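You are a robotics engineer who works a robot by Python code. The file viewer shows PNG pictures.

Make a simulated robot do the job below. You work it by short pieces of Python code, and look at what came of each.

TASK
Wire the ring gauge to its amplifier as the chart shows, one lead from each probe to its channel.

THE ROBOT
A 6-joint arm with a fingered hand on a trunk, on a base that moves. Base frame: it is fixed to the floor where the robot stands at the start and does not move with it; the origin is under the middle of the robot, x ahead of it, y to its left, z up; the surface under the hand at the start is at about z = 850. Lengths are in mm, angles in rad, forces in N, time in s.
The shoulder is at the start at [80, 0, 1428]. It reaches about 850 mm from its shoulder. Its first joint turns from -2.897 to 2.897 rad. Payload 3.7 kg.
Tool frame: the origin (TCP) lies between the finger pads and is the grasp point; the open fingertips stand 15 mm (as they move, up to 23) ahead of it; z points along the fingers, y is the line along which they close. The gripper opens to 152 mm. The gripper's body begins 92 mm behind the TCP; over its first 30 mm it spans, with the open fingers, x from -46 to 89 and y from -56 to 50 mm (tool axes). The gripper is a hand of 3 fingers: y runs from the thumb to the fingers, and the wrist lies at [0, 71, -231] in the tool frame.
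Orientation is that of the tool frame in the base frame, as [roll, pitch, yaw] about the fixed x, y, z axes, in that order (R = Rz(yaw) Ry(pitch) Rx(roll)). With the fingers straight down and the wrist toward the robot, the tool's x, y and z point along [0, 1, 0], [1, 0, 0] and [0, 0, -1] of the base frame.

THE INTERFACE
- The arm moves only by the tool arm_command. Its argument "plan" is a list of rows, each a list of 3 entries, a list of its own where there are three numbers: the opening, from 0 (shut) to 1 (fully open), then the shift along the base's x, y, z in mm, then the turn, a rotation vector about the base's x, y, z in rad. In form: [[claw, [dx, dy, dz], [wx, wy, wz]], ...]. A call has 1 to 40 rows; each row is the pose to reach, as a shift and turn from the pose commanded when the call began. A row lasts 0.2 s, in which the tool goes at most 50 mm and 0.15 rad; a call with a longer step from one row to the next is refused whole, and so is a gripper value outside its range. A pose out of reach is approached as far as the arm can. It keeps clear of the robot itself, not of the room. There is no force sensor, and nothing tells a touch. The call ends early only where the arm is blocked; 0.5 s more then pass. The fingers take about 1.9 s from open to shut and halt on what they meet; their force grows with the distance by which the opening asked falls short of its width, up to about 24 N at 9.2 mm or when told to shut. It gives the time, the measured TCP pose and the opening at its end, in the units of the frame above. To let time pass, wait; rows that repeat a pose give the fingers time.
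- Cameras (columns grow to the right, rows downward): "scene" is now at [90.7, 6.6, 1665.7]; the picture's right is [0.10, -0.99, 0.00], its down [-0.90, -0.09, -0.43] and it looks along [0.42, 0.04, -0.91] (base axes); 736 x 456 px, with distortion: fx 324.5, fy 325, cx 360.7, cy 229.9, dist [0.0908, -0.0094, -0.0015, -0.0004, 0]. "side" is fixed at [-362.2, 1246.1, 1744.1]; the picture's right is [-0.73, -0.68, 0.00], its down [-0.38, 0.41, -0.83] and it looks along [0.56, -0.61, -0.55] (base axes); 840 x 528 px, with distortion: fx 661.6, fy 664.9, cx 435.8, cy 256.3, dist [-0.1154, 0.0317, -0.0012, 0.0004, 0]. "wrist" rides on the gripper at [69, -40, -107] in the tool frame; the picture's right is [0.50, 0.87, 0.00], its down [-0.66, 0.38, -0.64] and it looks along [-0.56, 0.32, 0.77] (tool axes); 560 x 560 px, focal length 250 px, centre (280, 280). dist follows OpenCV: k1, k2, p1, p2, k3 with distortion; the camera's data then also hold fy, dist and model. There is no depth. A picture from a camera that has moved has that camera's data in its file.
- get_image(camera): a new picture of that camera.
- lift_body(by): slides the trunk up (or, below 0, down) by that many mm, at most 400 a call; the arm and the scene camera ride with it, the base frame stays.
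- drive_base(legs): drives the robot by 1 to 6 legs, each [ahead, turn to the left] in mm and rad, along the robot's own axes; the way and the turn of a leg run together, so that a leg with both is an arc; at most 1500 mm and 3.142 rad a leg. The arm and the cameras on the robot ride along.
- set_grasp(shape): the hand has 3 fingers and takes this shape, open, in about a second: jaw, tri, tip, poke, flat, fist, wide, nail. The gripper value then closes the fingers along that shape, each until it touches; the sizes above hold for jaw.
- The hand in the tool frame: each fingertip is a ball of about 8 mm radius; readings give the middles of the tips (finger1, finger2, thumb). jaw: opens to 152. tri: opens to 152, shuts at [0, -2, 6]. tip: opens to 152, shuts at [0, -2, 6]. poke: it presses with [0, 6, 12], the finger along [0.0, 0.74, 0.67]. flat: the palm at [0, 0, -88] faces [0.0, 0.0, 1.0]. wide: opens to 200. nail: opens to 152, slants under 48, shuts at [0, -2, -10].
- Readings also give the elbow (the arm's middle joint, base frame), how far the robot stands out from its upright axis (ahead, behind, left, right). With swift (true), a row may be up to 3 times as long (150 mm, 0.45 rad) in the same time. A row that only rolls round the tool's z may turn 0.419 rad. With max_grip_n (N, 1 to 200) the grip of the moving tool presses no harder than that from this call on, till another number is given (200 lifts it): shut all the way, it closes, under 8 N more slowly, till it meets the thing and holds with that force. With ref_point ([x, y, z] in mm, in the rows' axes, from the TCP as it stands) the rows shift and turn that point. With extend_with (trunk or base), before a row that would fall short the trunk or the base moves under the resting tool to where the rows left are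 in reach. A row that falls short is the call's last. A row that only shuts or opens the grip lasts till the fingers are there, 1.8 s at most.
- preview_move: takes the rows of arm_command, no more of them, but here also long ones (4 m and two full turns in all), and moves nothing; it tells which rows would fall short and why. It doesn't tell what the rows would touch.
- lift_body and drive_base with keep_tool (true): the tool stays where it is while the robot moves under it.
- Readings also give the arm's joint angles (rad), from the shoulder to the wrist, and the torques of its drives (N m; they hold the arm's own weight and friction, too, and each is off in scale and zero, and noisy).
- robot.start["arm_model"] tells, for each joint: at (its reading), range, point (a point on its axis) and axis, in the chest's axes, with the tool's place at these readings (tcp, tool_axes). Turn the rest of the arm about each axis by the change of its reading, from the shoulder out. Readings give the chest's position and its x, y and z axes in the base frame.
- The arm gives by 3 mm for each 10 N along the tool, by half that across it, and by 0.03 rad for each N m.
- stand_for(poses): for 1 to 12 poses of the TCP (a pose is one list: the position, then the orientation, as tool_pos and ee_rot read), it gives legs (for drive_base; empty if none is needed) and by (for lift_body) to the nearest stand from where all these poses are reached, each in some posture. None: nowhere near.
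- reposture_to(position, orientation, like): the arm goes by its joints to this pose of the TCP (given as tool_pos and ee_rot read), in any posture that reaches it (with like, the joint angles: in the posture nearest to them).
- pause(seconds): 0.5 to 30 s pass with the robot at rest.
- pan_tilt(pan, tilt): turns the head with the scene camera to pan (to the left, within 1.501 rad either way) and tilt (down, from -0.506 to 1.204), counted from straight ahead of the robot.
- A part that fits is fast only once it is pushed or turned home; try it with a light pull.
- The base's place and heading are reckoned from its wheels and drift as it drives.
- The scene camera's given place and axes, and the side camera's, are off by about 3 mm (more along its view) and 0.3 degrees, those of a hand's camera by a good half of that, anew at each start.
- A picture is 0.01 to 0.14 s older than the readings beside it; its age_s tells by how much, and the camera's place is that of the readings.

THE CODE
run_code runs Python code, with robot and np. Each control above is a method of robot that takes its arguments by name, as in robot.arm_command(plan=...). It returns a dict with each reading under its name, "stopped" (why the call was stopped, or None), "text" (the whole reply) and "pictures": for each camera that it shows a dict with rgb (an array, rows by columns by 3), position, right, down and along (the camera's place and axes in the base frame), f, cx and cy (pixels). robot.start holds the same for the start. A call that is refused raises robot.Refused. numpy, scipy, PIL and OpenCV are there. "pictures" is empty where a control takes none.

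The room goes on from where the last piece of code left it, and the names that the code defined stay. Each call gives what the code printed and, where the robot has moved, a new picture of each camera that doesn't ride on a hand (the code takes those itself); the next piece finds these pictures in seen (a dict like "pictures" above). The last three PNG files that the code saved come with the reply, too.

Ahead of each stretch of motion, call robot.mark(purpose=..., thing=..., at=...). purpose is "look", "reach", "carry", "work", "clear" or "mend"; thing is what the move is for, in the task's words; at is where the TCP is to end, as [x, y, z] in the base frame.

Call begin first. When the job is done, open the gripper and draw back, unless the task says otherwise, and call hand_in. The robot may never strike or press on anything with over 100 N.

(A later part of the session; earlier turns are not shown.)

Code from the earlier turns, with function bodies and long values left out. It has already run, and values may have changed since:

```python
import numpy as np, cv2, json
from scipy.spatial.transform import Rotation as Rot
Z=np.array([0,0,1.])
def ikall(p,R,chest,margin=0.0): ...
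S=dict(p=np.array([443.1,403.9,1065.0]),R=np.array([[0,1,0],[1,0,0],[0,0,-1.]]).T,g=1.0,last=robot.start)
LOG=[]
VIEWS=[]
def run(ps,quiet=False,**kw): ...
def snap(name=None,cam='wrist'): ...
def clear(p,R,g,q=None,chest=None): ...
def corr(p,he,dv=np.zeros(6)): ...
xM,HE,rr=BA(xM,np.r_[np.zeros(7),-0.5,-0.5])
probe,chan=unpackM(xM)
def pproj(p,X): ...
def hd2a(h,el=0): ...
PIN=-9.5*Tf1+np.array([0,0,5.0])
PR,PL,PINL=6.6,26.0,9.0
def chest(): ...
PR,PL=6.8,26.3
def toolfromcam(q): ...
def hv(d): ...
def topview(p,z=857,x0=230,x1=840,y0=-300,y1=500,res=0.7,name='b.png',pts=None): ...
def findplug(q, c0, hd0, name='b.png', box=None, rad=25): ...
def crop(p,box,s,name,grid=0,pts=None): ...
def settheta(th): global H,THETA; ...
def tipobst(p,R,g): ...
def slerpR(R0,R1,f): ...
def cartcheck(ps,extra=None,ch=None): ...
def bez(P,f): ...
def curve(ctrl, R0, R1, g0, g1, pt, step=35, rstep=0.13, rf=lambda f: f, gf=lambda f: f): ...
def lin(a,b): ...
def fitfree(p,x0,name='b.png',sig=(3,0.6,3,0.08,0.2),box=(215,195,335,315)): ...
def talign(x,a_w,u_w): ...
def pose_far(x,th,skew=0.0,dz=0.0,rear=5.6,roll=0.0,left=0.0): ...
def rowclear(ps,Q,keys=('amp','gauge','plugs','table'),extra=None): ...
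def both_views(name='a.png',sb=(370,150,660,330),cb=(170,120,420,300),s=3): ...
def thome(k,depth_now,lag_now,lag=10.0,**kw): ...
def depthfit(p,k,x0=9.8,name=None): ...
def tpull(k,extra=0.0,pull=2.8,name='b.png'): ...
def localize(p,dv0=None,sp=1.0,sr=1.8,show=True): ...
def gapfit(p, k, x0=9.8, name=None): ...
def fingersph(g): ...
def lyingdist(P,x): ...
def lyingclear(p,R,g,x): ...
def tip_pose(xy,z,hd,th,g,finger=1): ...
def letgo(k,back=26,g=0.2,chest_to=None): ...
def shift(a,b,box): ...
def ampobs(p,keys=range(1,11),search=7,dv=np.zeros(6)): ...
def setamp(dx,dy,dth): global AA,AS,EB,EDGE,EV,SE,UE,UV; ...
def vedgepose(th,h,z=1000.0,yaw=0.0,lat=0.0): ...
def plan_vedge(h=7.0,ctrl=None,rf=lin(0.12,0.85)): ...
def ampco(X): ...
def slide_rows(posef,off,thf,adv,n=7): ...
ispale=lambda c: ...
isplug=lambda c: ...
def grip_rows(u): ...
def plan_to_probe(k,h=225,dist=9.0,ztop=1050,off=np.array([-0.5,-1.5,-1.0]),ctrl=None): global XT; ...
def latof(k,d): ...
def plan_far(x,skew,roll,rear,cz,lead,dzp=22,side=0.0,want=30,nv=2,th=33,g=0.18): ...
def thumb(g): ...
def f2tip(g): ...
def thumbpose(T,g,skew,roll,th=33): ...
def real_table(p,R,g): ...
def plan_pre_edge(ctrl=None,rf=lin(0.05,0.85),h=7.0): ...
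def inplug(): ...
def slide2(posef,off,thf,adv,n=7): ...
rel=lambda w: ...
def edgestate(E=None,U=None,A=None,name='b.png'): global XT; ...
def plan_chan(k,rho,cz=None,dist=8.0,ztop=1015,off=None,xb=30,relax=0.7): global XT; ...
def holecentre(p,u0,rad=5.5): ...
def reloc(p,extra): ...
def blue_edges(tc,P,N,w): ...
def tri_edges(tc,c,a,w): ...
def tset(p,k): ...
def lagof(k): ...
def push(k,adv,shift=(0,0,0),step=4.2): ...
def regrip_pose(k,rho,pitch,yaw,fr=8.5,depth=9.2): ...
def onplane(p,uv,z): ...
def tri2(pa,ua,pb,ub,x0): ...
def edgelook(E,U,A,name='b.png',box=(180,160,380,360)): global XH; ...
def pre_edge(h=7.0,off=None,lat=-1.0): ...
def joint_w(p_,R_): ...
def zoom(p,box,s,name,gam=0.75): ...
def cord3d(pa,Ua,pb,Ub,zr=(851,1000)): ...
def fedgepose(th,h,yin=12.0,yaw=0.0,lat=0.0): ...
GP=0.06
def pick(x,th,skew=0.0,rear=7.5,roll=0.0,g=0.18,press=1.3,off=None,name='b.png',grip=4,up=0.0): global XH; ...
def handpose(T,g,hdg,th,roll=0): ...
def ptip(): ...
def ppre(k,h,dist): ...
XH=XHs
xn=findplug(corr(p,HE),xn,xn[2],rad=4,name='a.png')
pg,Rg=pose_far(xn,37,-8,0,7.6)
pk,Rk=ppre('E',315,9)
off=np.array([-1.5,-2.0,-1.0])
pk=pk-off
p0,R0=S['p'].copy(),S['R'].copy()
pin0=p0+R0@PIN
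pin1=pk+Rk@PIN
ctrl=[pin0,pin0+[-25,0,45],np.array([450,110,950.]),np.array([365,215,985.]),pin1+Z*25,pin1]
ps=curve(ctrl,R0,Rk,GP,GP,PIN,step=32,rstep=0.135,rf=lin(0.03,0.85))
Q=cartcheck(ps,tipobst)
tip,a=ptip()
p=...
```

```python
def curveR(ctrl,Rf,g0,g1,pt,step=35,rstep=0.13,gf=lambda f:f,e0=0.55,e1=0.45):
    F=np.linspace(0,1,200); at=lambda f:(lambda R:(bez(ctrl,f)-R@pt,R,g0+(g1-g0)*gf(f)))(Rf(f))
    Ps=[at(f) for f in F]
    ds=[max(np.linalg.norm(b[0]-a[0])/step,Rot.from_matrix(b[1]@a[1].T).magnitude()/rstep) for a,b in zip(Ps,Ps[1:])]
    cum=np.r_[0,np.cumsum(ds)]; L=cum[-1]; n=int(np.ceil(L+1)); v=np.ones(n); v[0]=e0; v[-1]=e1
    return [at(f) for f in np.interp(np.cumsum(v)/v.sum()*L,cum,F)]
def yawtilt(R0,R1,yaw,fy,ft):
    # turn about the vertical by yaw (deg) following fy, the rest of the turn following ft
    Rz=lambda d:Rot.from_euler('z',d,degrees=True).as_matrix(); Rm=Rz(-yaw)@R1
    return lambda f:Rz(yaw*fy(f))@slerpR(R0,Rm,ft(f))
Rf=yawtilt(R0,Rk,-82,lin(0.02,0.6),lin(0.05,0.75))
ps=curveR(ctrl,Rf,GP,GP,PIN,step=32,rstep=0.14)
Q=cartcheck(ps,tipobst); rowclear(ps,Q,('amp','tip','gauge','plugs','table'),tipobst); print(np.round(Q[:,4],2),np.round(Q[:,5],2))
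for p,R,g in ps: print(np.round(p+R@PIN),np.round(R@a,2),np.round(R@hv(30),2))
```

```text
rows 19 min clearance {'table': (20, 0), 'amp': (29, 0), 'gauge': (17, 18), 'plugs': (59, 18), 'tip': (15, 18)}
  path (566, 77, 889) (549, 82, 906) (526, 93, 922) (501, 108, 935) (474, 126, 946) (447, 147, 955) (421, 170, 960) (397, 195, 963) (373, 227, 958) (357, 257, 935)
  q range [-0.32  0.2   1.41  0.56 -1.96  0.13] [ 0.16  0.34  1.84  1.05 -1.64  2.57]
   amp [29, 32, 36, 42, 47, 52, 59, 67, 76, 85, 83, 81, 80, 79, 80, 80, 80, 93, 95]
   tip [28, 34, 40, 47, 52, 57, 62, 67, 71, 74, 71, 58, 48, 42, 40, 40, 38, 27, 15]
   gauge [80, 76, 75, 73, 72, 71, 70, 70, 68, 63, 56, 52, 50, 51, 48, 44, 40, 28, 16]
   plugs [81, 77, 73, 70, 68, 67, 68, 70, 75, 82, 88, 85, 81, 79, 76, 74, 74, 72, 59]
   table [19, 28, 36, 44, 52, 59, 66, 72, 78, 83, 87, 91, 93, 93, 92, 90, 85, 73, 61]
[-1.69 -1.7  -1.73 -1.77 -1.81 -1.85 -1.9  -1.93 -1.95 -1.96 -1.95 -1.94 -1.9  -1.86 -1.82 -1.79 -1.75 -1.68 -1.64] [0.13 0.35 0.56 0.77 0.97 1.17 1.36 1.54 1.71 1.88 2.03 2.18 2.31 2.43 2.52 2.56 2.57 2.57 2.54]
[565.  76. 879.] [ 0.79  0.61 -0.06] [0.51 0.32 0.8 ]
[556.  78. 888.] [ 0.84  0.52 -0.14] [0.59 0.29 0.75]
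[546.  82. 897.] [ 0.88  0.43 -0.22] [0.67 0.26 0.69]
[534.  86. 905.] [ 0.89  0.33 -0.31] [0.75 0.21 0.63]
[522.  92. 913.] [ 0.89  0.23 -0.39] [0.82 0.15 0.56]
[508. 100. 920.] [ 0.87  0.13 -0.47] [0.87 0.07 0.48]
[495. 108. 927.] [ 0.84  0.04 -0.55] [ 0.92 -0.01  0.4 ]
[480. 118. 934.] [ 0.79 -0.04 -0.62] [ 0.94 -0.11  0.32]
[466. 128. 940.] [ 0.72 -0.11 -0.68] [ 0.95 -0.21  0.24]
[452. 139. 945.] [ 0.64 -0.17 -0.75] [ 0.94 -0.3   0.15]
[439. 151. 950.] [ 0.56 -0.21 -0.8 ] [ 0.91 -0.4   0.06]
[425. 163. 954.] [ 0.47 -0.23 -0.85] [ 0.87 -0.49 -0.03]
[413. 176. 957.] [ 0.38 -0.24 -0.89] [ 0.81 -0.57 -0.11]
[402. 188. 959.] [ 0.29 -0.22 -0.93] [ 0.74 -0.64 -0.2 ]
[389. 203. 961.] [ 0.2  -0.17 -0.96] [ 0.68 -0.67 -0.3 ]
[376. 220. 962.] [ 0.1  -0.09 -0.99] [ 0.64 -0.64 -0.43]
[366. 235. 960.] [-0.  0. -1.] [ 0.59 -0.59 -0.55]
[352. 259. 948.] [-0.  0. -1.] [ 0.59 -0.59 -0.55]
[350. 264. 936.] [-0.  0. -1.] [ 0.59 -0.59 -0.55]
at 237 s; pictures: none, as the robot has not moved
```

```python
robot.mark(purpose='carry',thing='plug of lead E-3 to probe E',at=pk.tolist())
PS=ps; r=run(PS[:10],max_grip_n=6.5); print(r['fingertips'])
p=snap('c.png'); XH=fitfree(p,XH,sig=(2,0.5,1.5,0.1,0.2)); print(np.round(inplug(),1))
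```

```text
t 239.9 tcp [459.1 133.7 948.7] err [-1.37 -3.31 -2.6 ] rot mrad [-2.71 -0.51  0.93] gap 10.0 q [-0.25  0.31  1.83  0.6  -1.96  1.87] chest 1386.9 stopped None
[[8.2, 5.7, 5.3], [-8.8, 4.9, 5.2], [0.0, -10.9, 5.3]]
  plug [ 8.09  0.82 -3.5 ] [ 5.76 -3.7 ] (0, 0) nan | at tip plane: t -13.0 s -0.2 from rear 2.9 tilt to z 33.7
[8.3 3. ]
at 240 s; pictures: scene, side, c.png, b.png
```

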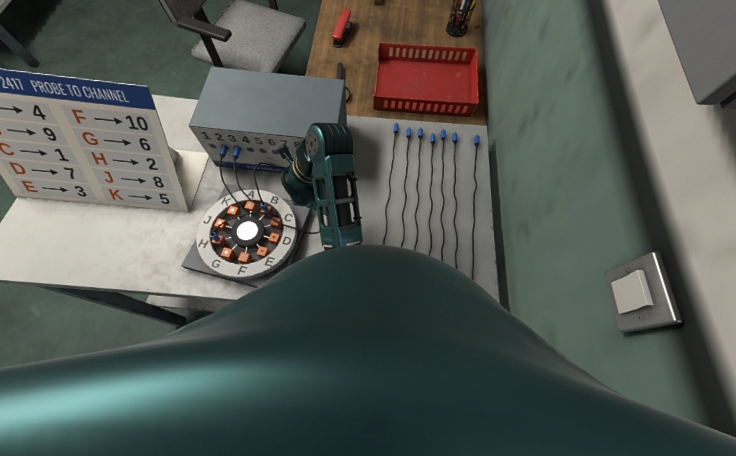

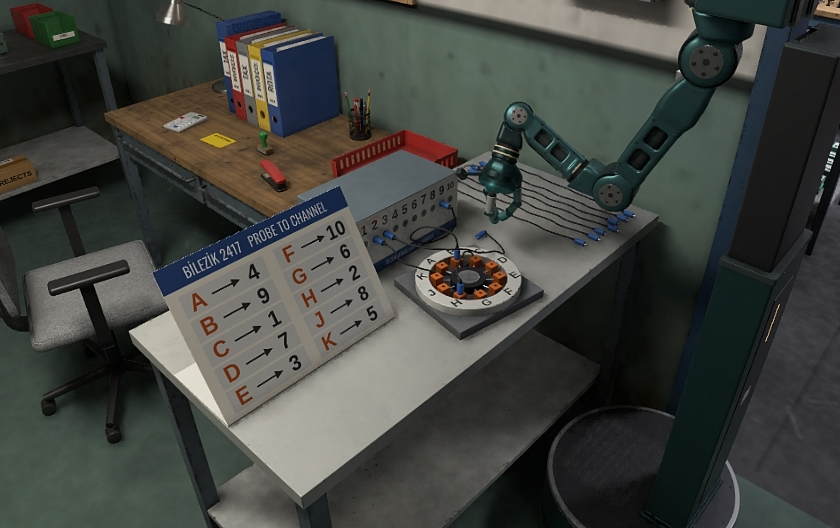

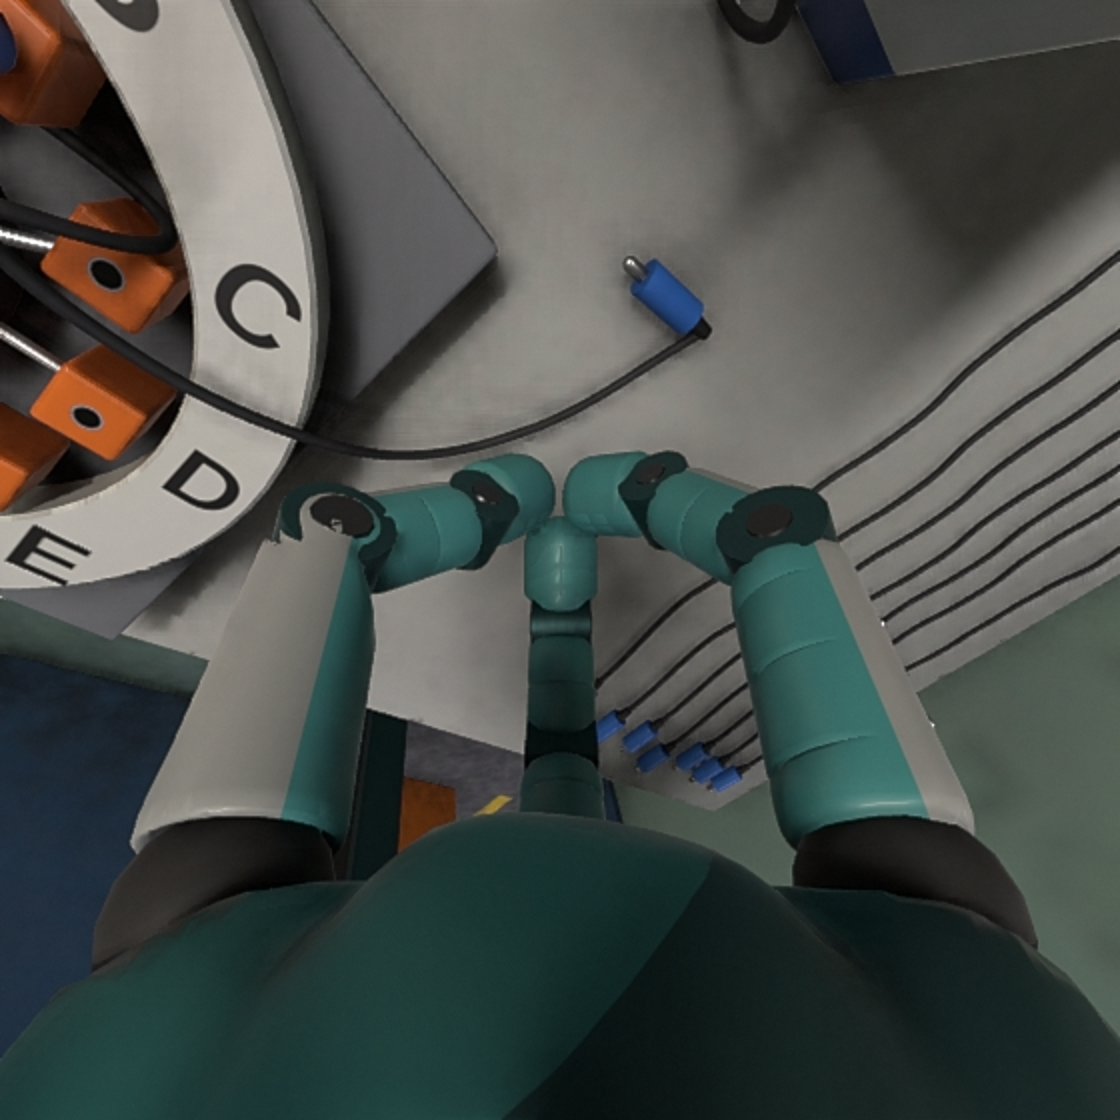

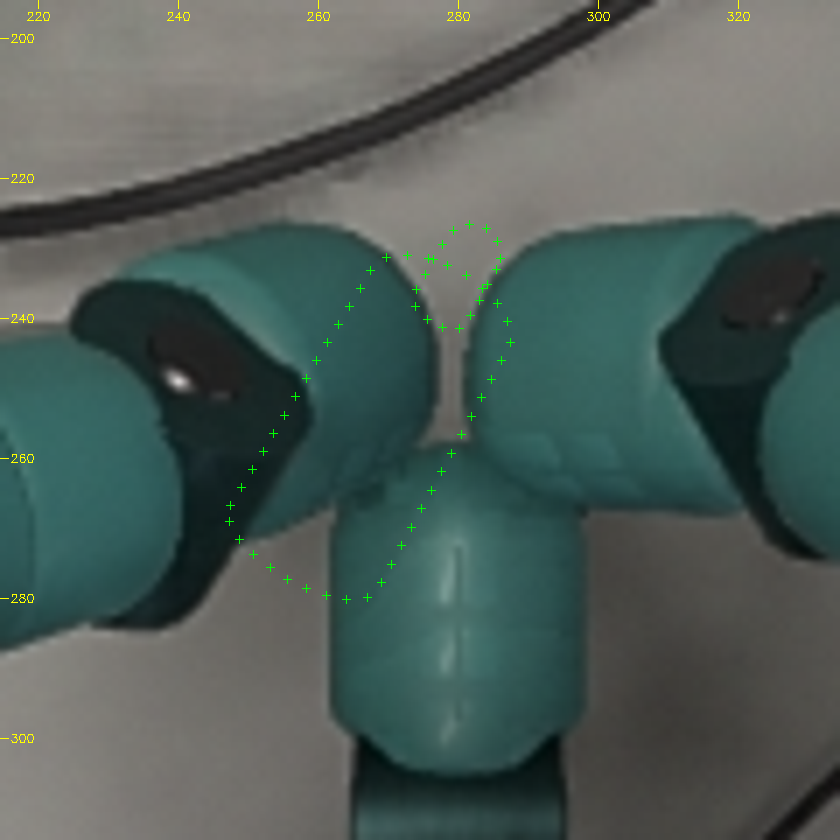

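```python
print(S['last']['text'])
for i,r in enumerate(LOG):
    if 'fingertips' not in r: continue
    F=np.array(r['fingertips']); rad=np.hypot(F[:,0],F[:,1])
    if rad.max()<19.5:
        print(i,r['clock'],np.round(r['tool_pos']).astype(int),rad.round(1),F[:,2],'d %.1f'%np.linalg.norm(F[1]-F[2]))
```

```text
clock: 239.9
tool_pos: [459.1, 133.7, 948.7]
ee_rot: [3.001, -0.093, 0.213]
finger_gap: 10.0
shape: jaw
fingertips: [[8.2, 5.7, 5.3], [-8.8, 4.9, 5.2], [0.0, -10.9, 5.3]]
joint angles: [-0.25, 0.312, 0.0, 1.831, 0.604, -1.957, 1.866]
joint torques: [-0.55, 8.52, 0.77, 5.61, 0.26, 0.27, 0.22]
elbow: [213.7, 33.4, 1073.2]
joints allow a turn about the tool's z of: [1.222, 0.0]
trunk travel left (down, up): [-749.0, 91.0]
robot x, y, heading: [-1.6, -0.0, -0.003]
stands out: [529.0, 268.0, 304.0, 304.0]
chest position: [-0.3, 0.7, 1386.9]
chest axes: [[1.0, 0.0, 0.0], [0.0, 1.0, -0.0002], [0.0, 0.0002, 1.0]]
head pan, tilt: [0.105, 1.131]
6 9.5 [305  98 872] [ 6.3 14.1 15.2] [6.2 6.9 7.7] d 25.5
7 10.5 [304  99 890] [ 2.9 11.6 10.6] [5.3 8.2 7.9] d 18.9
11 13.9 [301  98 872] [17.5 17.  17.9] [4.5 5.8 5.5] d 29.6
12 14.8 [300  97 869] [ 6.3 12.7 15.7] [0.7 3.8 5.2] d 24.4
13 16.2 [300  96 886] [ 1.6 10.  11.3] [-0.9  4.   3.3] d 18.4
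17 19.9 [298 101 869] [14.4 16.4 16.1] [4.1 4.5 5.2] d 27.5
18 21.4 [297 102 885] [12.9 15.2 15.8] [4.1 5.  5.4] d 27.0
19 23.4 [114 121 908] [12.9 15.2 15.8] [4.1 5.  5.4] d 27.0
20 26.2 [348 290 973] [11.5 14.3 15.1] [4.  5.4 4.9] d 25.7
21 28.3 [447 278 940] [11.5 14.3 15.1] [4.  5.4 4.9] d 25.7
22 29.2 [446 277 929] [11.5 14.3 15.1] [4.  5.4 4.9] d 25.7
23 30.4 [444 276 921] [11.5 14.3 16.1] [4.  5.4 5. ] d 26.3
24 31.7 [447 277 916] [ 2.9 12.9 13.2] [-0.5  3.3  4.1] d 22.8
25 32.7 [449 277 918] [ 7.2 16.7 16.9] [1.4 3.9 4.5] d 29.1
28 37.3 [458 279 923] [ 9.9 14.3 14.6] [3.9 5.3 5. ] d 25.1
29 38.3 [458 279 921] [ 9.9 14.  14.6] [3.9 3.6 5. ] d 24.9
30 39.2 [456 278 921] [ 9.9 14.  14.6] [3.9 3.6 5. ] d 24.9
31 40.3 [456 279 918] [ 9.9 14.  14.6] [3.9 3.6 5. ] d 24.9
32 40.8 [457 279 917] [ 9.9 14.  14.6] [3.9 3.6 5. ] d 24.9
33 41.8 [455 278 917] [ 9.8 14.  14.6] [5.  3.6 5. ] d 24.9
38 52.9 [659  57 870] [12.7 14.9 15.8] [4.3 5.3 5.2] d 26.3
39 53.8 [652  57 887] [12.7 15.2 15.8] [4.3 5.2 5.2] d 27.3
40 55.8 [548 171 958] [12.1 15.1 14.8] [4.4 4.7 5.2] d 25.7
41 56.5 [563 171 959] [12.1 15.1 14.8] [4.4 4.7 5.2] d 25.7
42 57.3 [569 171 958] [12.1 15.1 14.8] [4.4 4.7 5.2] d 25.7
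43 58.2 [573 170 957] [12.1 12.8 14.1] [4.4 5.2 4.5] d 23.6
46 65.8 [545 156 886] [16.4 16.6 16.9] [6.1 6.  6.3] d 29.0
47 68.4 [550 156 870] [10.9 16.6 16. ] [4.3 6.  5.9] d 28.1
48 72.1 [ 609   96 1029] [14.3 16.1 16. ] [4.9 6.8 6.7] d 28.0
49 73.4 [ 608  104 1023] [14.3 15.3 16. ] [4.9 6.9 6.7] d 26.7
50 74.2 [ 608  109 1016] [15.2 13.8 15.5] [5.6 5.8 6.5] d 25.3
51 76.0 [ 591  104 1021] [12.8 11.4 13.1] [4.9 4.8 5.1] d 21.2
52 77.7 [563 176 946] [12.8 11.4 13.1] [4.9 4.8 6. ] d 21.2
53 78.7 [573 175 947] [12.8 11.4 13.5] [4.9 4.8 4.6] d 21.7
54 79.6 [576 176 947] [12.6 11.4 13.5] [5.2 4.8 4.6] d 21.7
55 80.0 [578 175 946] [12.6 11.4 13.5] [5.2 4.8 4.6] d 21.7
56 80.4 [579 175 946] [12.6 11.4 13.5] [5.2 4.8 4.6] d 21.7
57 81.3 [577 174 945] [12.8 11.4 13.5] [4.6 4.8 4.6] d 21.7
61 87.8 [756  12 870] [13.  16.9 16. ] [3.7 5.1 5.7] d 27.8
62 90.4 [760  12 869] [10.1 13.5 16. ] [3.3 3.4 5.7] d 25.5
63 92.4 [761  11 987] [ 8.5 13.5 16. ] [1.6 4.8 5.7] d 25.6
64 96.3 [ 607  102 1020] [ 8.6 13.5 15.4] [1.7 4.1 5.7] d 25.0
65 97.3 [ 608  107 1015] [14.7 14.  16.2] [4.5 5.7 5.2] d 26.3
66 99.4 [ 613  108 1016] [15.  13.6 14.2] [6.1 5.7 6.1] d 24.3
67 100.7 [ 613  110 1016] [13.4 11.8 13.3] [6.2 4.5 5.3] d 21.5
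68 104.0 [ 552  400 1002] [13.1 11.8 13.3] [5.1 4.5 5.3] d 21.5
69 105.4 [551 398 944] [13.1 11.8 12.7] [5.1 4.5 5.8] d 21.0
70 106.4 [555 403 946] [13.1 11.8 13.1] [5.1 4.5 5.1] d 21.6
71 107.7 [566 400 948] [13.1 11.8 11.5] [5.1 4.5 4.9] d 20.1
72 108.8 [571 401 945] [11.7 11.8 11.5] [3.4 4.5 4.9] d 20.1
73 110.1 [573 400 947] [12.3 11.8 13.5] [5.2 4.5 4.9] d 21.9
79 126.0 [362  49 869] [12.8 15.7 16. ] [4.  3.2 4.9] d 28.0
80 129.8 [582  96 996] [13.1 15.2 16. ] [4.1 5.  4.9] d 27.6
81 131.6 [ 594  108 1000] [13.7 13.  15.5] [4.6 4.9 5.6] d 24.9
82 135.5 [366 372 940] [10.4 11.2 15.1] [3.6 3.7 5.9] d 23.2
83 136.5 [362 375 931] [10.4 11.2 15.1] [3.6 3.7 5.9] d 23.2
84 137.8 [363 376 923] [10.4 11.2 14.1] [3.6 3.7 6.3] d 22.4
85 138.6 [364 375 918] [10.4 11.2 14.1] [3.6 3.7 6.3] d 22.4
86 139.5 [362 376 919] [10.4 11.2 14.7] [3.6 3.7 6.1] d 23.0
94 154.6 [778  66 870] [13.6 14.8 15.7] [4.6 4.3 5.3] d 26.5
95 158.3 [ 779   66 1091] [13.1 15.7 15.4] [4.  5.3 5.6] d 26.6
96 160.4 [ 612   93 1029] [14.2 15.7 15.4] [5.2 5.3 5.6] d 26.6
97 161.3 [ 614  100 1028] [12.1 13.3 15.4] [3.5 4.7 5.6] d 24.9
98 163.4 [ 611  111 1020] [11.9 13.3 16.7] [5.6 4.7 7.8] d 26.2
99 164.2 [ 611  111 1021] [12.3 12.6 17.7] [5.2 4.4 6.7] d 26.2
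100 165.6 [ 610  109 1016] [14.1 13.7 14.6] [5.1 6.3 6.3] d 24.6
101 170.1 [559 370 948] [12.5 12.8 11.8] [5.4 6.  6.2] d 20.9
102 171.0 [565 373 946] [12.5 12.5 11.8] [5.4 5.4 6.2] d 20.8
103 172.3 [574 373 946] [12.5 12.5 11.4] [5.4 5.4 5.2] d 20.7
104 173.1 [579 372 946] [11.2 12.5 11.4] [5.4 5.4 5.2] d 20.7
105 174.0 [579 371 946] [12.  12.5 11.9] [4.7 5.4 6.4] d 21.4
110 181.1 [576 402 945] [18.6 19.1 18.8] [6.  5.4 5.9] d 32.6
111 182.8 [576 402 945] [12.3 13.  11.9] [5.4 5.6 6.5] d 21.8
112 183.7 [577 403 946] [12.3 13.  11.9] [5.4 5.6 6.5] d 21.8
113 184.2 [577 403 946] [12.3 13.  11.9] [5.4 5.6 6.5] d 21.8
114 184.8 [576 403 946] [12.3 13.9 11.9] [5.4 5.5 6.5] d 22.2
119 194.4 [352 135 870] [13.5 16.6 17. ] [3.9 4.8 3.8] d 29.1
120 199.0 [ 581   96 1000] [16.8 14.5 16.6] [6.9 5.8 5.4] d 27.5
123 206.8 [531  92 869] [13.5 17.8 15. ] [3.9 5.3 4. ] d 28.5
124 208.1 [533  93 926] [13.  13.1 14. ] [4.3 5.7 4.6] d 23.6
127 213.0 [529  92 872] [13.9 17.  15.3] [3.8 5.3 4.4] d 27.6
129 217.6 [511  77 869] [15.2 15.5 15.9] [3.5 4.8 4.6] d 27.4
130 220.0 [ 612   98 1028] [15.  14.8 15.3] [6.8 6.  6.4] d 25.8
132 225.0 [552 108 878] [14.2 15.7 17.2] [4.1 5.3 5.5] d 28.4
133 227.3 [566  89 983] [14.2 15.7 15.8] [4.1 5.3 5.4] d 27.7
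134 228.7 [ 611   95 1029] [13.5 13.4 14.7] [6.2 5.9 5.5] d 24.3
138 237.4 [570  74 880] [14.5 15.6 16.1] [4.3 5.  4.9] d 28.0
139 239.9 [459 134 949] [10.  10.1 10.9] [5.3 5.2 5.3] d 18.1
at 240 s; pictures: none, as the robot has not moved
```

```python
p=VIEWS[-1]; q=corr(p,HE)
c0=onplane(q,(667/2,297/2),857); t0=onplane(q,(630/2,263/2),857); print(c0,t0)
xn=findplug(q,c0,np.arctan2(*(t0-c0)[[1,0]]),rad=6)
im=topview(q,z=853,x0=300,x1=680,y0=-50,y1=330,res=0.4,name='a.png')
sd,sc=both_views('c.png',sb=(390,180,580,330),cb=(190,140,380,290),s=5)
```

```text
[522.89 115.62 857.  ] [521.18 135.02 857.  ]
  plug [522.73 115.31] hd 95.1 (80, 8) 0.198 | free fit [523.15 113.63 852.34] [94.99 -2.76] sd z 1.1
at 240 s; pictures: b.png, a.png, c.png
```

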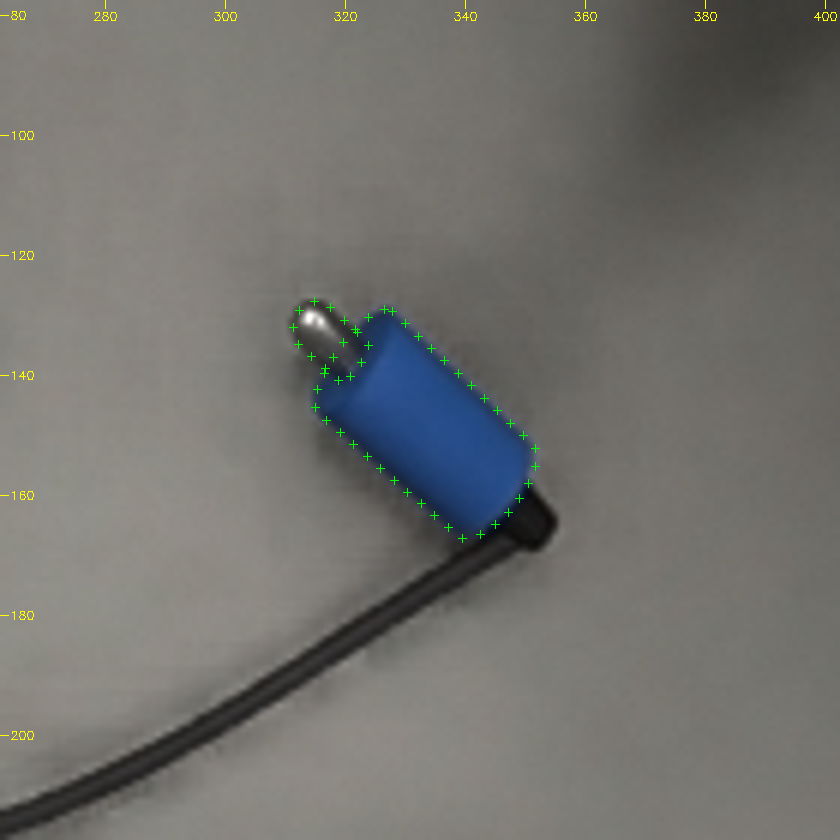

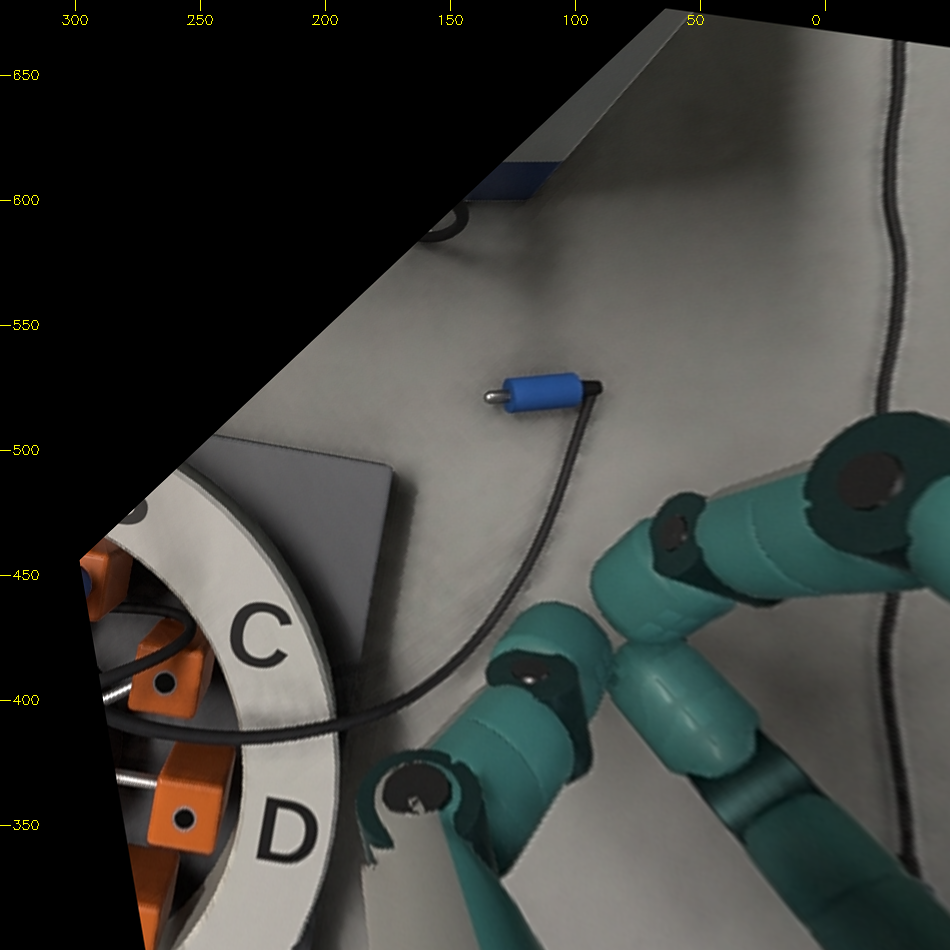

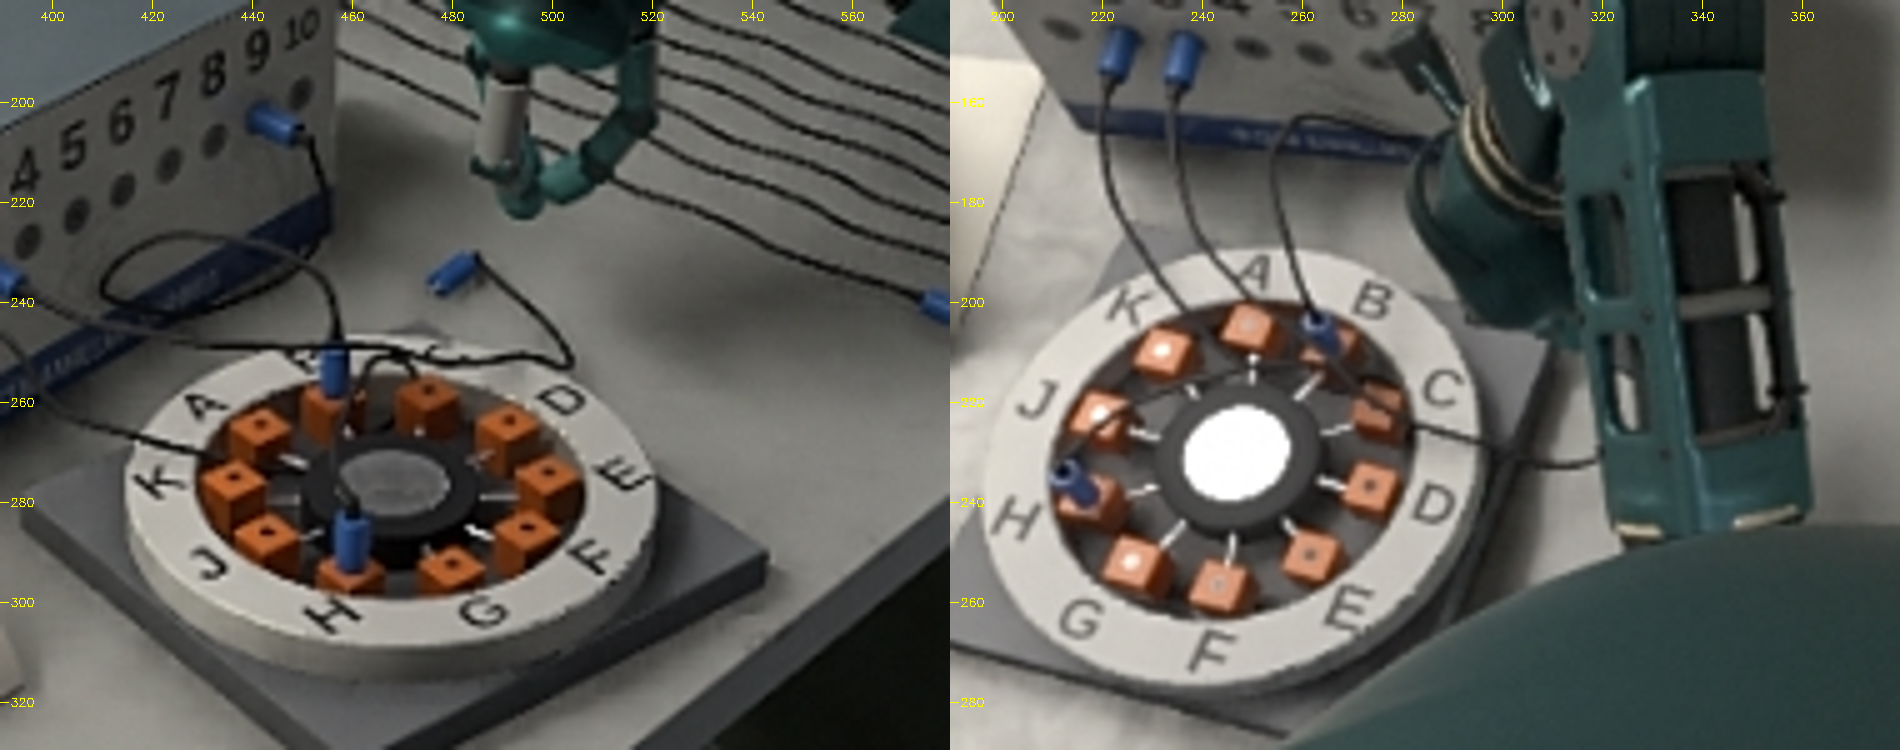

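```python
print(LOG[138]['fingertips'],LOG[133]['fingertips'],LOG[95]['fingertips'],LOG[63]['fingertips'])
q=corr(VIEWS[-1],HE)
for uv in [(703,333),(660,360),(600,398),(540,428),(480,447),(420,455),(360,450)]:
    print(onplane(q,np.array(uv)/2,853).round(),onplane(q,np.array(uv)/2,865).round())
```

```text
[[12.8, 6.8, 4.3], [-13.2, 8.3, 5.0], [0.6, -16.1, 4.9]] [[12.3, 7.1, 4.1], [-13.5, 8.1, 5.3], [0.5, -15.8, 5.4]] [[11.0, 7.2, 4.0], [-13.9, 7.2, 5.3], [0.1, -15.4, 5.6]] [[7.4, 4.1, 1.6], [-11.6, 6.9, 4.8], [-0.3, -16.0, 5.7]]
[524.  92. 853.] [523.  98. 865.]
[506.  98. 853.] [506. 104. 865.]
[478. 107. 853.] [480. 112. 865.]
[452. 118. 853.] [455. 123. 865.]
[429. 134. 853.] [434. 138. 865.]
[411. 152. 853.] [416. 155. 865.]
[398. 173. 853.] [404. 175. 865.]
at 240 s; pictures: none, as the robot has not moved
```

```python
def f2c(g): return (8+76*g+2.5)*hv(150)+[0,0,5.0]
def f2pose(T,g,hdg,th,roll=0):
    R=pose_far(np.array([0,0,np.radians(hdg)]),th,0,0,7,roll)[1]; return np.array(T,float)-R@f2c(g),R,g
J=np.r_[xn[:2],0]-hd2a(xn[2])*(PL/2+8.3); print(J)
off=np.array([-2.0,-2.7,-1.3])
sw=[]
for ph,rho,g,th,z in [(112,29,0.28,43,876),(106,28,0.28,42,865.5),(85,27,0.28,41,863),(60,26,0.28,39,863),(35,24,0.26,37,863),(12,20,0.22,35,863)]:
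    T=J+rho*hv(ph)+17.0*hv(ph+90)+Z*z; p_,R_,g_=f2pose(T,g,5,th); sw.append((p_-off,R_,g_))
    print(T.round(),p_.round(),{k:round(v,1) for k,v in clear(p_,R_,g).items() if v<30},(p_+R_@((8+76*g+2.5)*hv(270)+[0,0,5])).round(),np.round(ikall(p_,R_,chest()),2))
p0,R0=S['p'].copy(),S['R'].copy()
ps=curve([p0,p0+[15,-20,0],sw[0][0]+[-5,0,45],sw[0][0]],R0,sw[0][1],GP,0.28,np.zeros(3),step=35,rstep=0.145,rf=lin(0,0.9))
Q=cartcheck(ps); rowclear(ps,Q,('table','gauge','amp'))
```

```text
[524.64  93.94   0.  ]
[498. 114. 876.] [503. 143. 891.] {'table': np.float64(15.2), 'gauge': np.float64(0.8)} [493. 169. 876.] [[-0.24 -0.01  1.83  0.54 -1.34  0.95]]
[501. 116. 866.] [505. 144. 881.] {'table': np.float64(4.7), 'gauge': np.float64(-6.1)} [496. 171. 866.] [[-0.24 -0.02  1.78  0.54 -1.28  0.92]]
[510. 122. 863.] [514. 150. 878.] {'table': np.float64(2.2), 'gauge': np.float64(-8.2)} [505. 177. 863.] [[-0.26  0.    1.74  0.54 -1.24  0.91]]
[523. 125. 863.] [527. 153. 878.] {'table': np.float64(2.2), 'gauge': np.float64(-5.4), 'plugs': np.float64(24.7)} [518. 180. 863.] [[-0.26  0.02  1.7   0.54 -1.19  0.88]]
[535. 122. 863.] [537. 148. 878.] {'table': np.float64(2.2), 'amp': np.float64(29.5), 'gauge': np.float64(-1.8), 'plugs': np.float64(23.0)} [530. 174. 863.] [[-0.24  0.03  1.67  0.56 -1.16  0.83]]
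[541. 115. 863.] [542. 139. 877.] {'table': np.float64(2.2), 'amp': np.float64(27.0), 'gauge': np.float64(1.8)} [537. 162. 863.] [[-0.21  0.02  1.65  0.59 -1.12  0.76]]
rows 7 min clearance {'table': (16, 6), 'amp': (59, 6), 'gauge': (1, 6), 'plugs': (37, 6)}
  path (464, 132, 950) (481, 131, 943) (496, 140, 922) (504, 145, 892)
  q range [-0.25 -0.01  1.82  0.51 -1.94  0.96] [-0.24  0.29  1.96  0.59 -1.34  1.8 ]
   table [82, 79, 73, 62, 49, 31, 16]
   gauge [65, 64, 57, 48, 34, 16, 1]
   amp [85, 82, 79, 73, 67, 62, 58]
at 240 s; pictures: none, as the robot has not moved
```

```python
def thc(g): return (8+76*g+2.5)*hv(270)+[0,0,5.0]
def thpose(T,g,hdg,th,roll=0):
    R=pose_far(np.array([0,0,np.radians(hdg)]),th,0,0,7,roll)[1]; return np.array(T,float)-R@thc(g),R,g
sw=[]
for ph,rho,g,th,z in [(112,29,0.28,43,876),(106,28,0.28,42,865.5),(85,27,0.28,41,863),(60,26,0.28,39,863),(35,24,0.26,37,863),(12,20,0.22,35,863)]:
    T=J+rho*hv(ph)+17.0*hv(ph+90)+Z*z; p_,R_,g_=thpose(T,g,5,th); sw.append((p_-off,R_,g_))
    print(T.round(),p_.round(),{k:round(float(v),1) for k,v in clear(p_,R_,g).items() if v<30},(p_+R_@f2c(g)).round(),np.round(ikall(p_,R_,chest()),2))
ps=curve([p0,p0+[15,-20,0],sw[0][0]+[-5,0,45],sw[0][0]],R0,sw[0][1],GP,0.28,np.zeros(3),step=35,rstep=0.145,rf=lin(0,0.9))
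Q=cartcheck(ps); rowclear(ps,Q,('table','gauge','amp'))
im=crop(q,(130,90,420,300),4,'a.png',20,pproj(q,[pp+off+RR@thc(g) for pp,RR,g in sw]+[pp+off+RR@f2c(g) for pp,RR,g in sw]))
```

```text
[498. 114. 876.] [508.  88. 891.] {'table': 15.2} [503.  60. 876.] [[-0.05 -0.02  1.84  0.61 -1.44  0.79]]
[501. 116. 866.] [510.  89. 881.] {'table': 4.7} [505.  61. 866.] [[-0.05 -0.03  1.8   0.62 -1.39  0.76]]
[510. 122. 863.] [519.  95. 878.] {'table': 2.2} [515.  67. 863.] [[-0.07 -0.01  1.76  0.61 -1.34  0.75]]
[523. 125. 863.] [531.  98. 878.] {'table': 2.2, 'gauge': 27.5} [528.  70. 863.] [[-0.08  0.01  1.72  0.62 -1.29  0.72]]
[535. 122. 863.] [542.  96. 878.] {'table': 2.2, 'gauge': 28.6} [539.  69. 863.] [[-0.07  0.02  1.68  0.64 -1.25  0.68]]
[541. 115. 863.] [546.  92. 877.] {'table': 2.2} [545.  68. 863.] [[-0.05  0.02  1.66  0.66 -1.21  0.63]]
rows 7 min clearance {'table': (16, 6), 'amp': (59, 6), 'gauge': (41, 6), 'plugs': (78, 3)}
  path (464, 131, 950) (483, 111, 943) (500, 95, 922) (509, 90, 892)
  q range [-0.24 -0.02  1.84  0.55 -1.94  0.8 ] [-0.06  0.29  1.97  0.61 -1.44  1.8 ]
   table [82, 79, 73, 62, 49, 31, 16]
   gauge [66, 69, 70, 66, 59, 48, 41]
   amp [85, 81, 78, 72, 67, 62, 58]
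at 240 s; pictures: a.png
```

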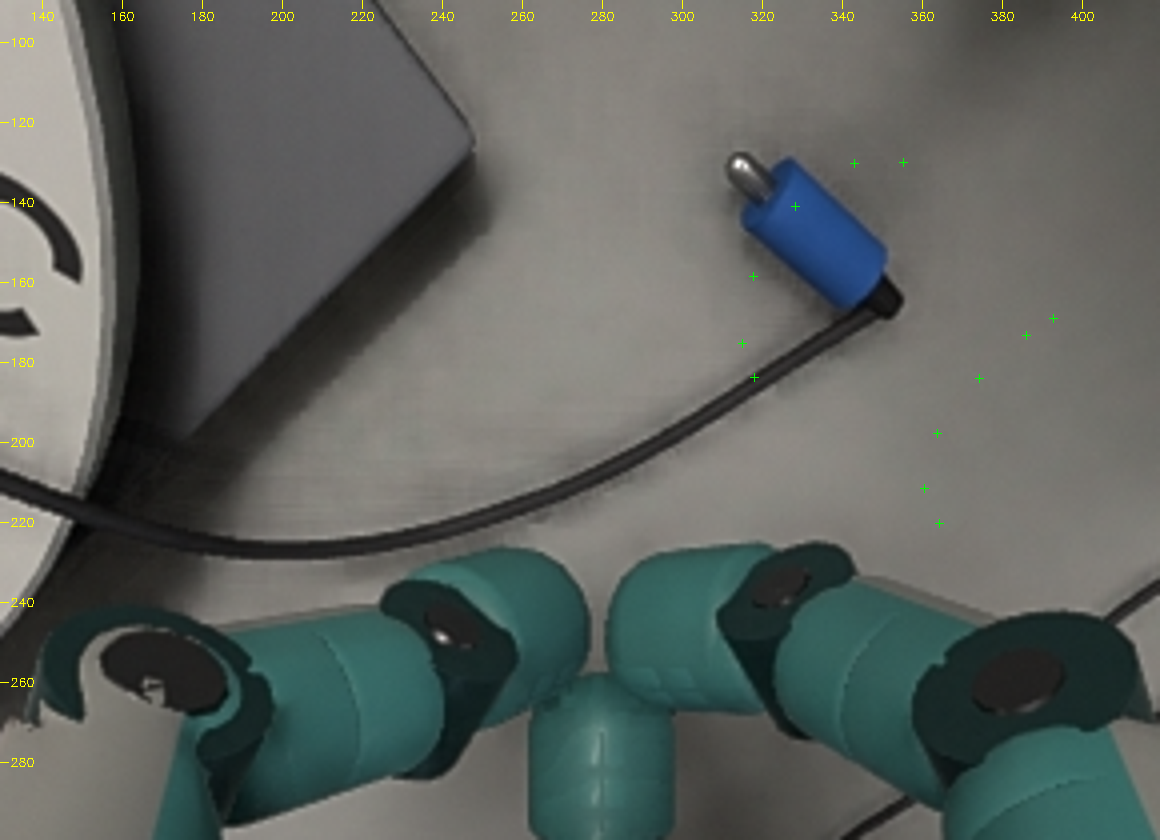

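```python
robot.mark(purpose='mend',thing='dropped plug of lead E-3',at=sw[-1][0].tolist())
r=run(ps+sw[1:]+[sw[-1]],max_grip_n=6)
p=snap('c.png'); q=corr(p,HE); tp,tR=toolfromcam(q); print(tp-S['p'])
xn=findplug(q,J+hv(12)*21.5,np.radians(12),rad=12)
```

```text
t 243.0 tcp [546.6  92.8 877.6] err [-1.82 -1.47 -0.72] rot mrad [-0.27  0.7   2.42] gap 33.8 q [-0.05  0.02  1.65  0.66 -1.21  0.62] chest 1386.9 stopped None
[-3.48 -1.91 -0.93]
  plug [548.54 101.19] hd 49.6 (59, 31) 0.085 | free fit [548.9  100.91 856.46] [48.04 -1.91] sd z 0.5
at 243 s; pictures: scene, side, c.png, b.png
```

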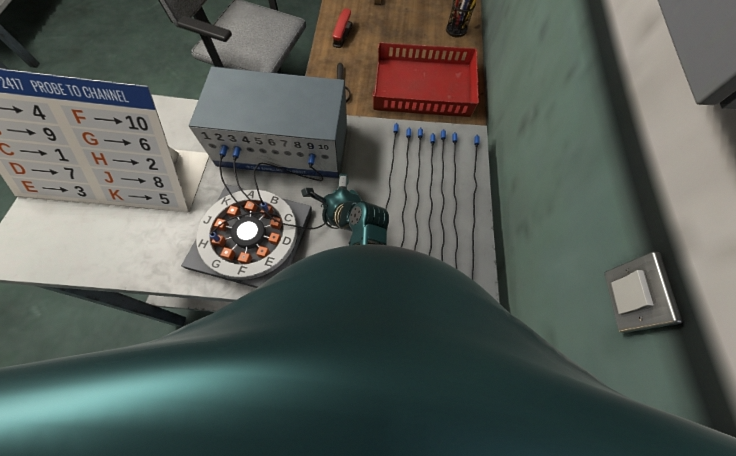

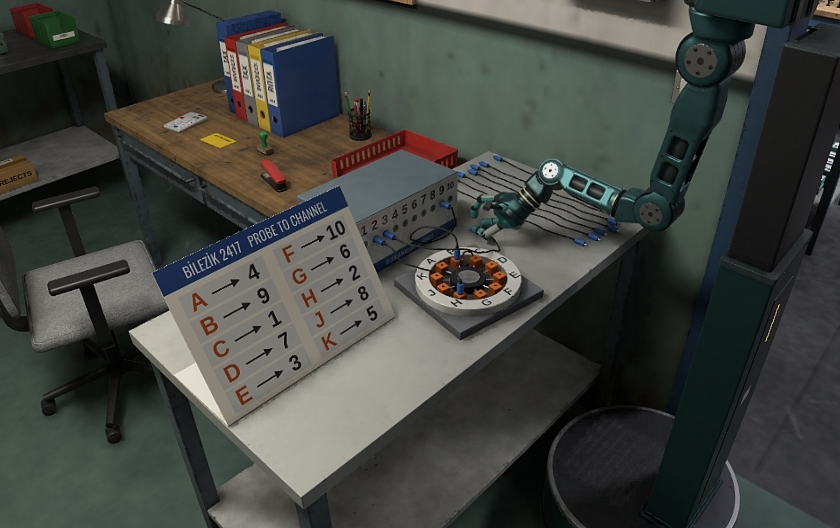

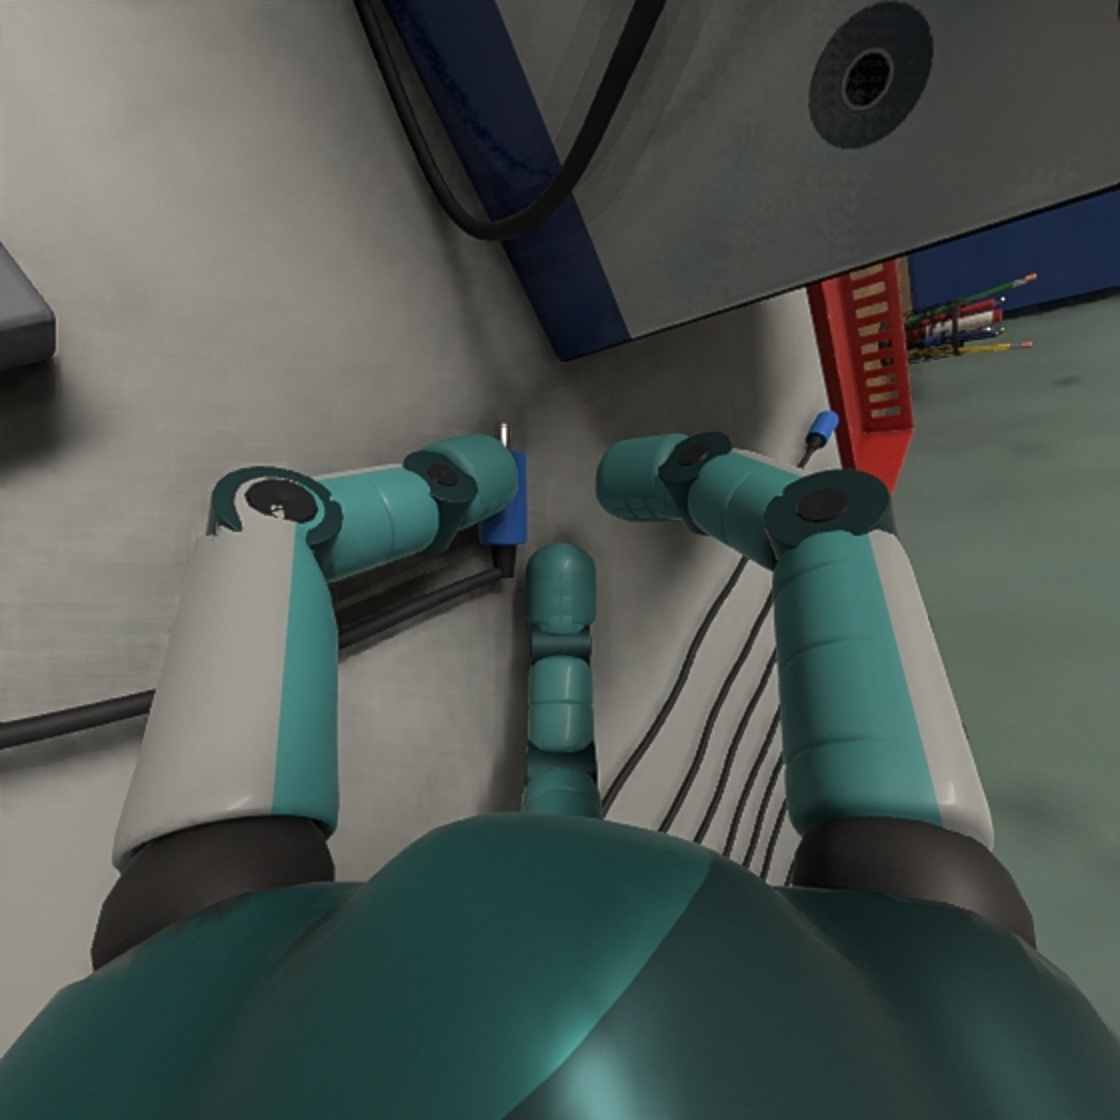

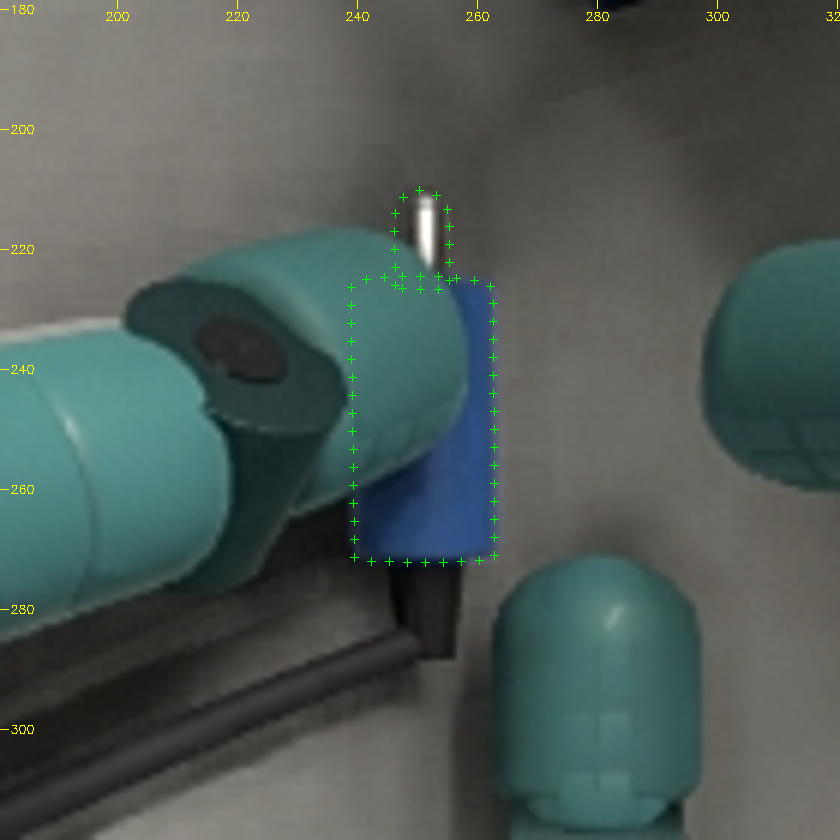

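```python
off=tp-S['p']; off=0.5*(off+np.array(S['last']['tool_pos'])-S['p'])
T0=tp+tR@thc(0.22); print(T0,off)
sw=[]
for T,hd,g in [((547,110.5,863),10,0.22),((552,105,863),15,0.21),((553.5,101,863),18,0.2)]:
    p_,R_,g_=thpose(T,g,hd,35); sw.append((p_-off,R_,g_)); print({k:round(float(v),1) for k,v in clear(p_,R_,g).items() if v<30})
r=run(sw)
p=snap('c.png'); q=corr(p,HE); tp,tR=toolfromcam(q); print(tp-S['p'])
xn=findplug(q,np.array([558,86.]),np.radians(25),rad=10)
```

```text
[539.18 115.51 863.37] [-2.65 -1.69 -0.82]
{'table': 2.2, 'amp': 26.0}
{'table': 2.2, 'amp': 24.4}
{'table': 2.2, 'amp': 25.4}
t 244.1 tcp [563.3  78.1 874.5] err [-2.84 -4.44 -2.72] rot mrad [ 2.83 -1.82 -3.18] gap 30.2 q [ 0.09  0.13  1.5   0.77 -1.42  0.31] chest 1386.9 stopped None
[-3.52 -3.59 -1.71]
  plug [562.    86.16] hd 29.1 (66, 29) 0.131 | free fit [561.    86.85 858.53] [23.26 -8.26] sd z 0.8
at 244 s; pictures: scene, side, c.png, b.png
```

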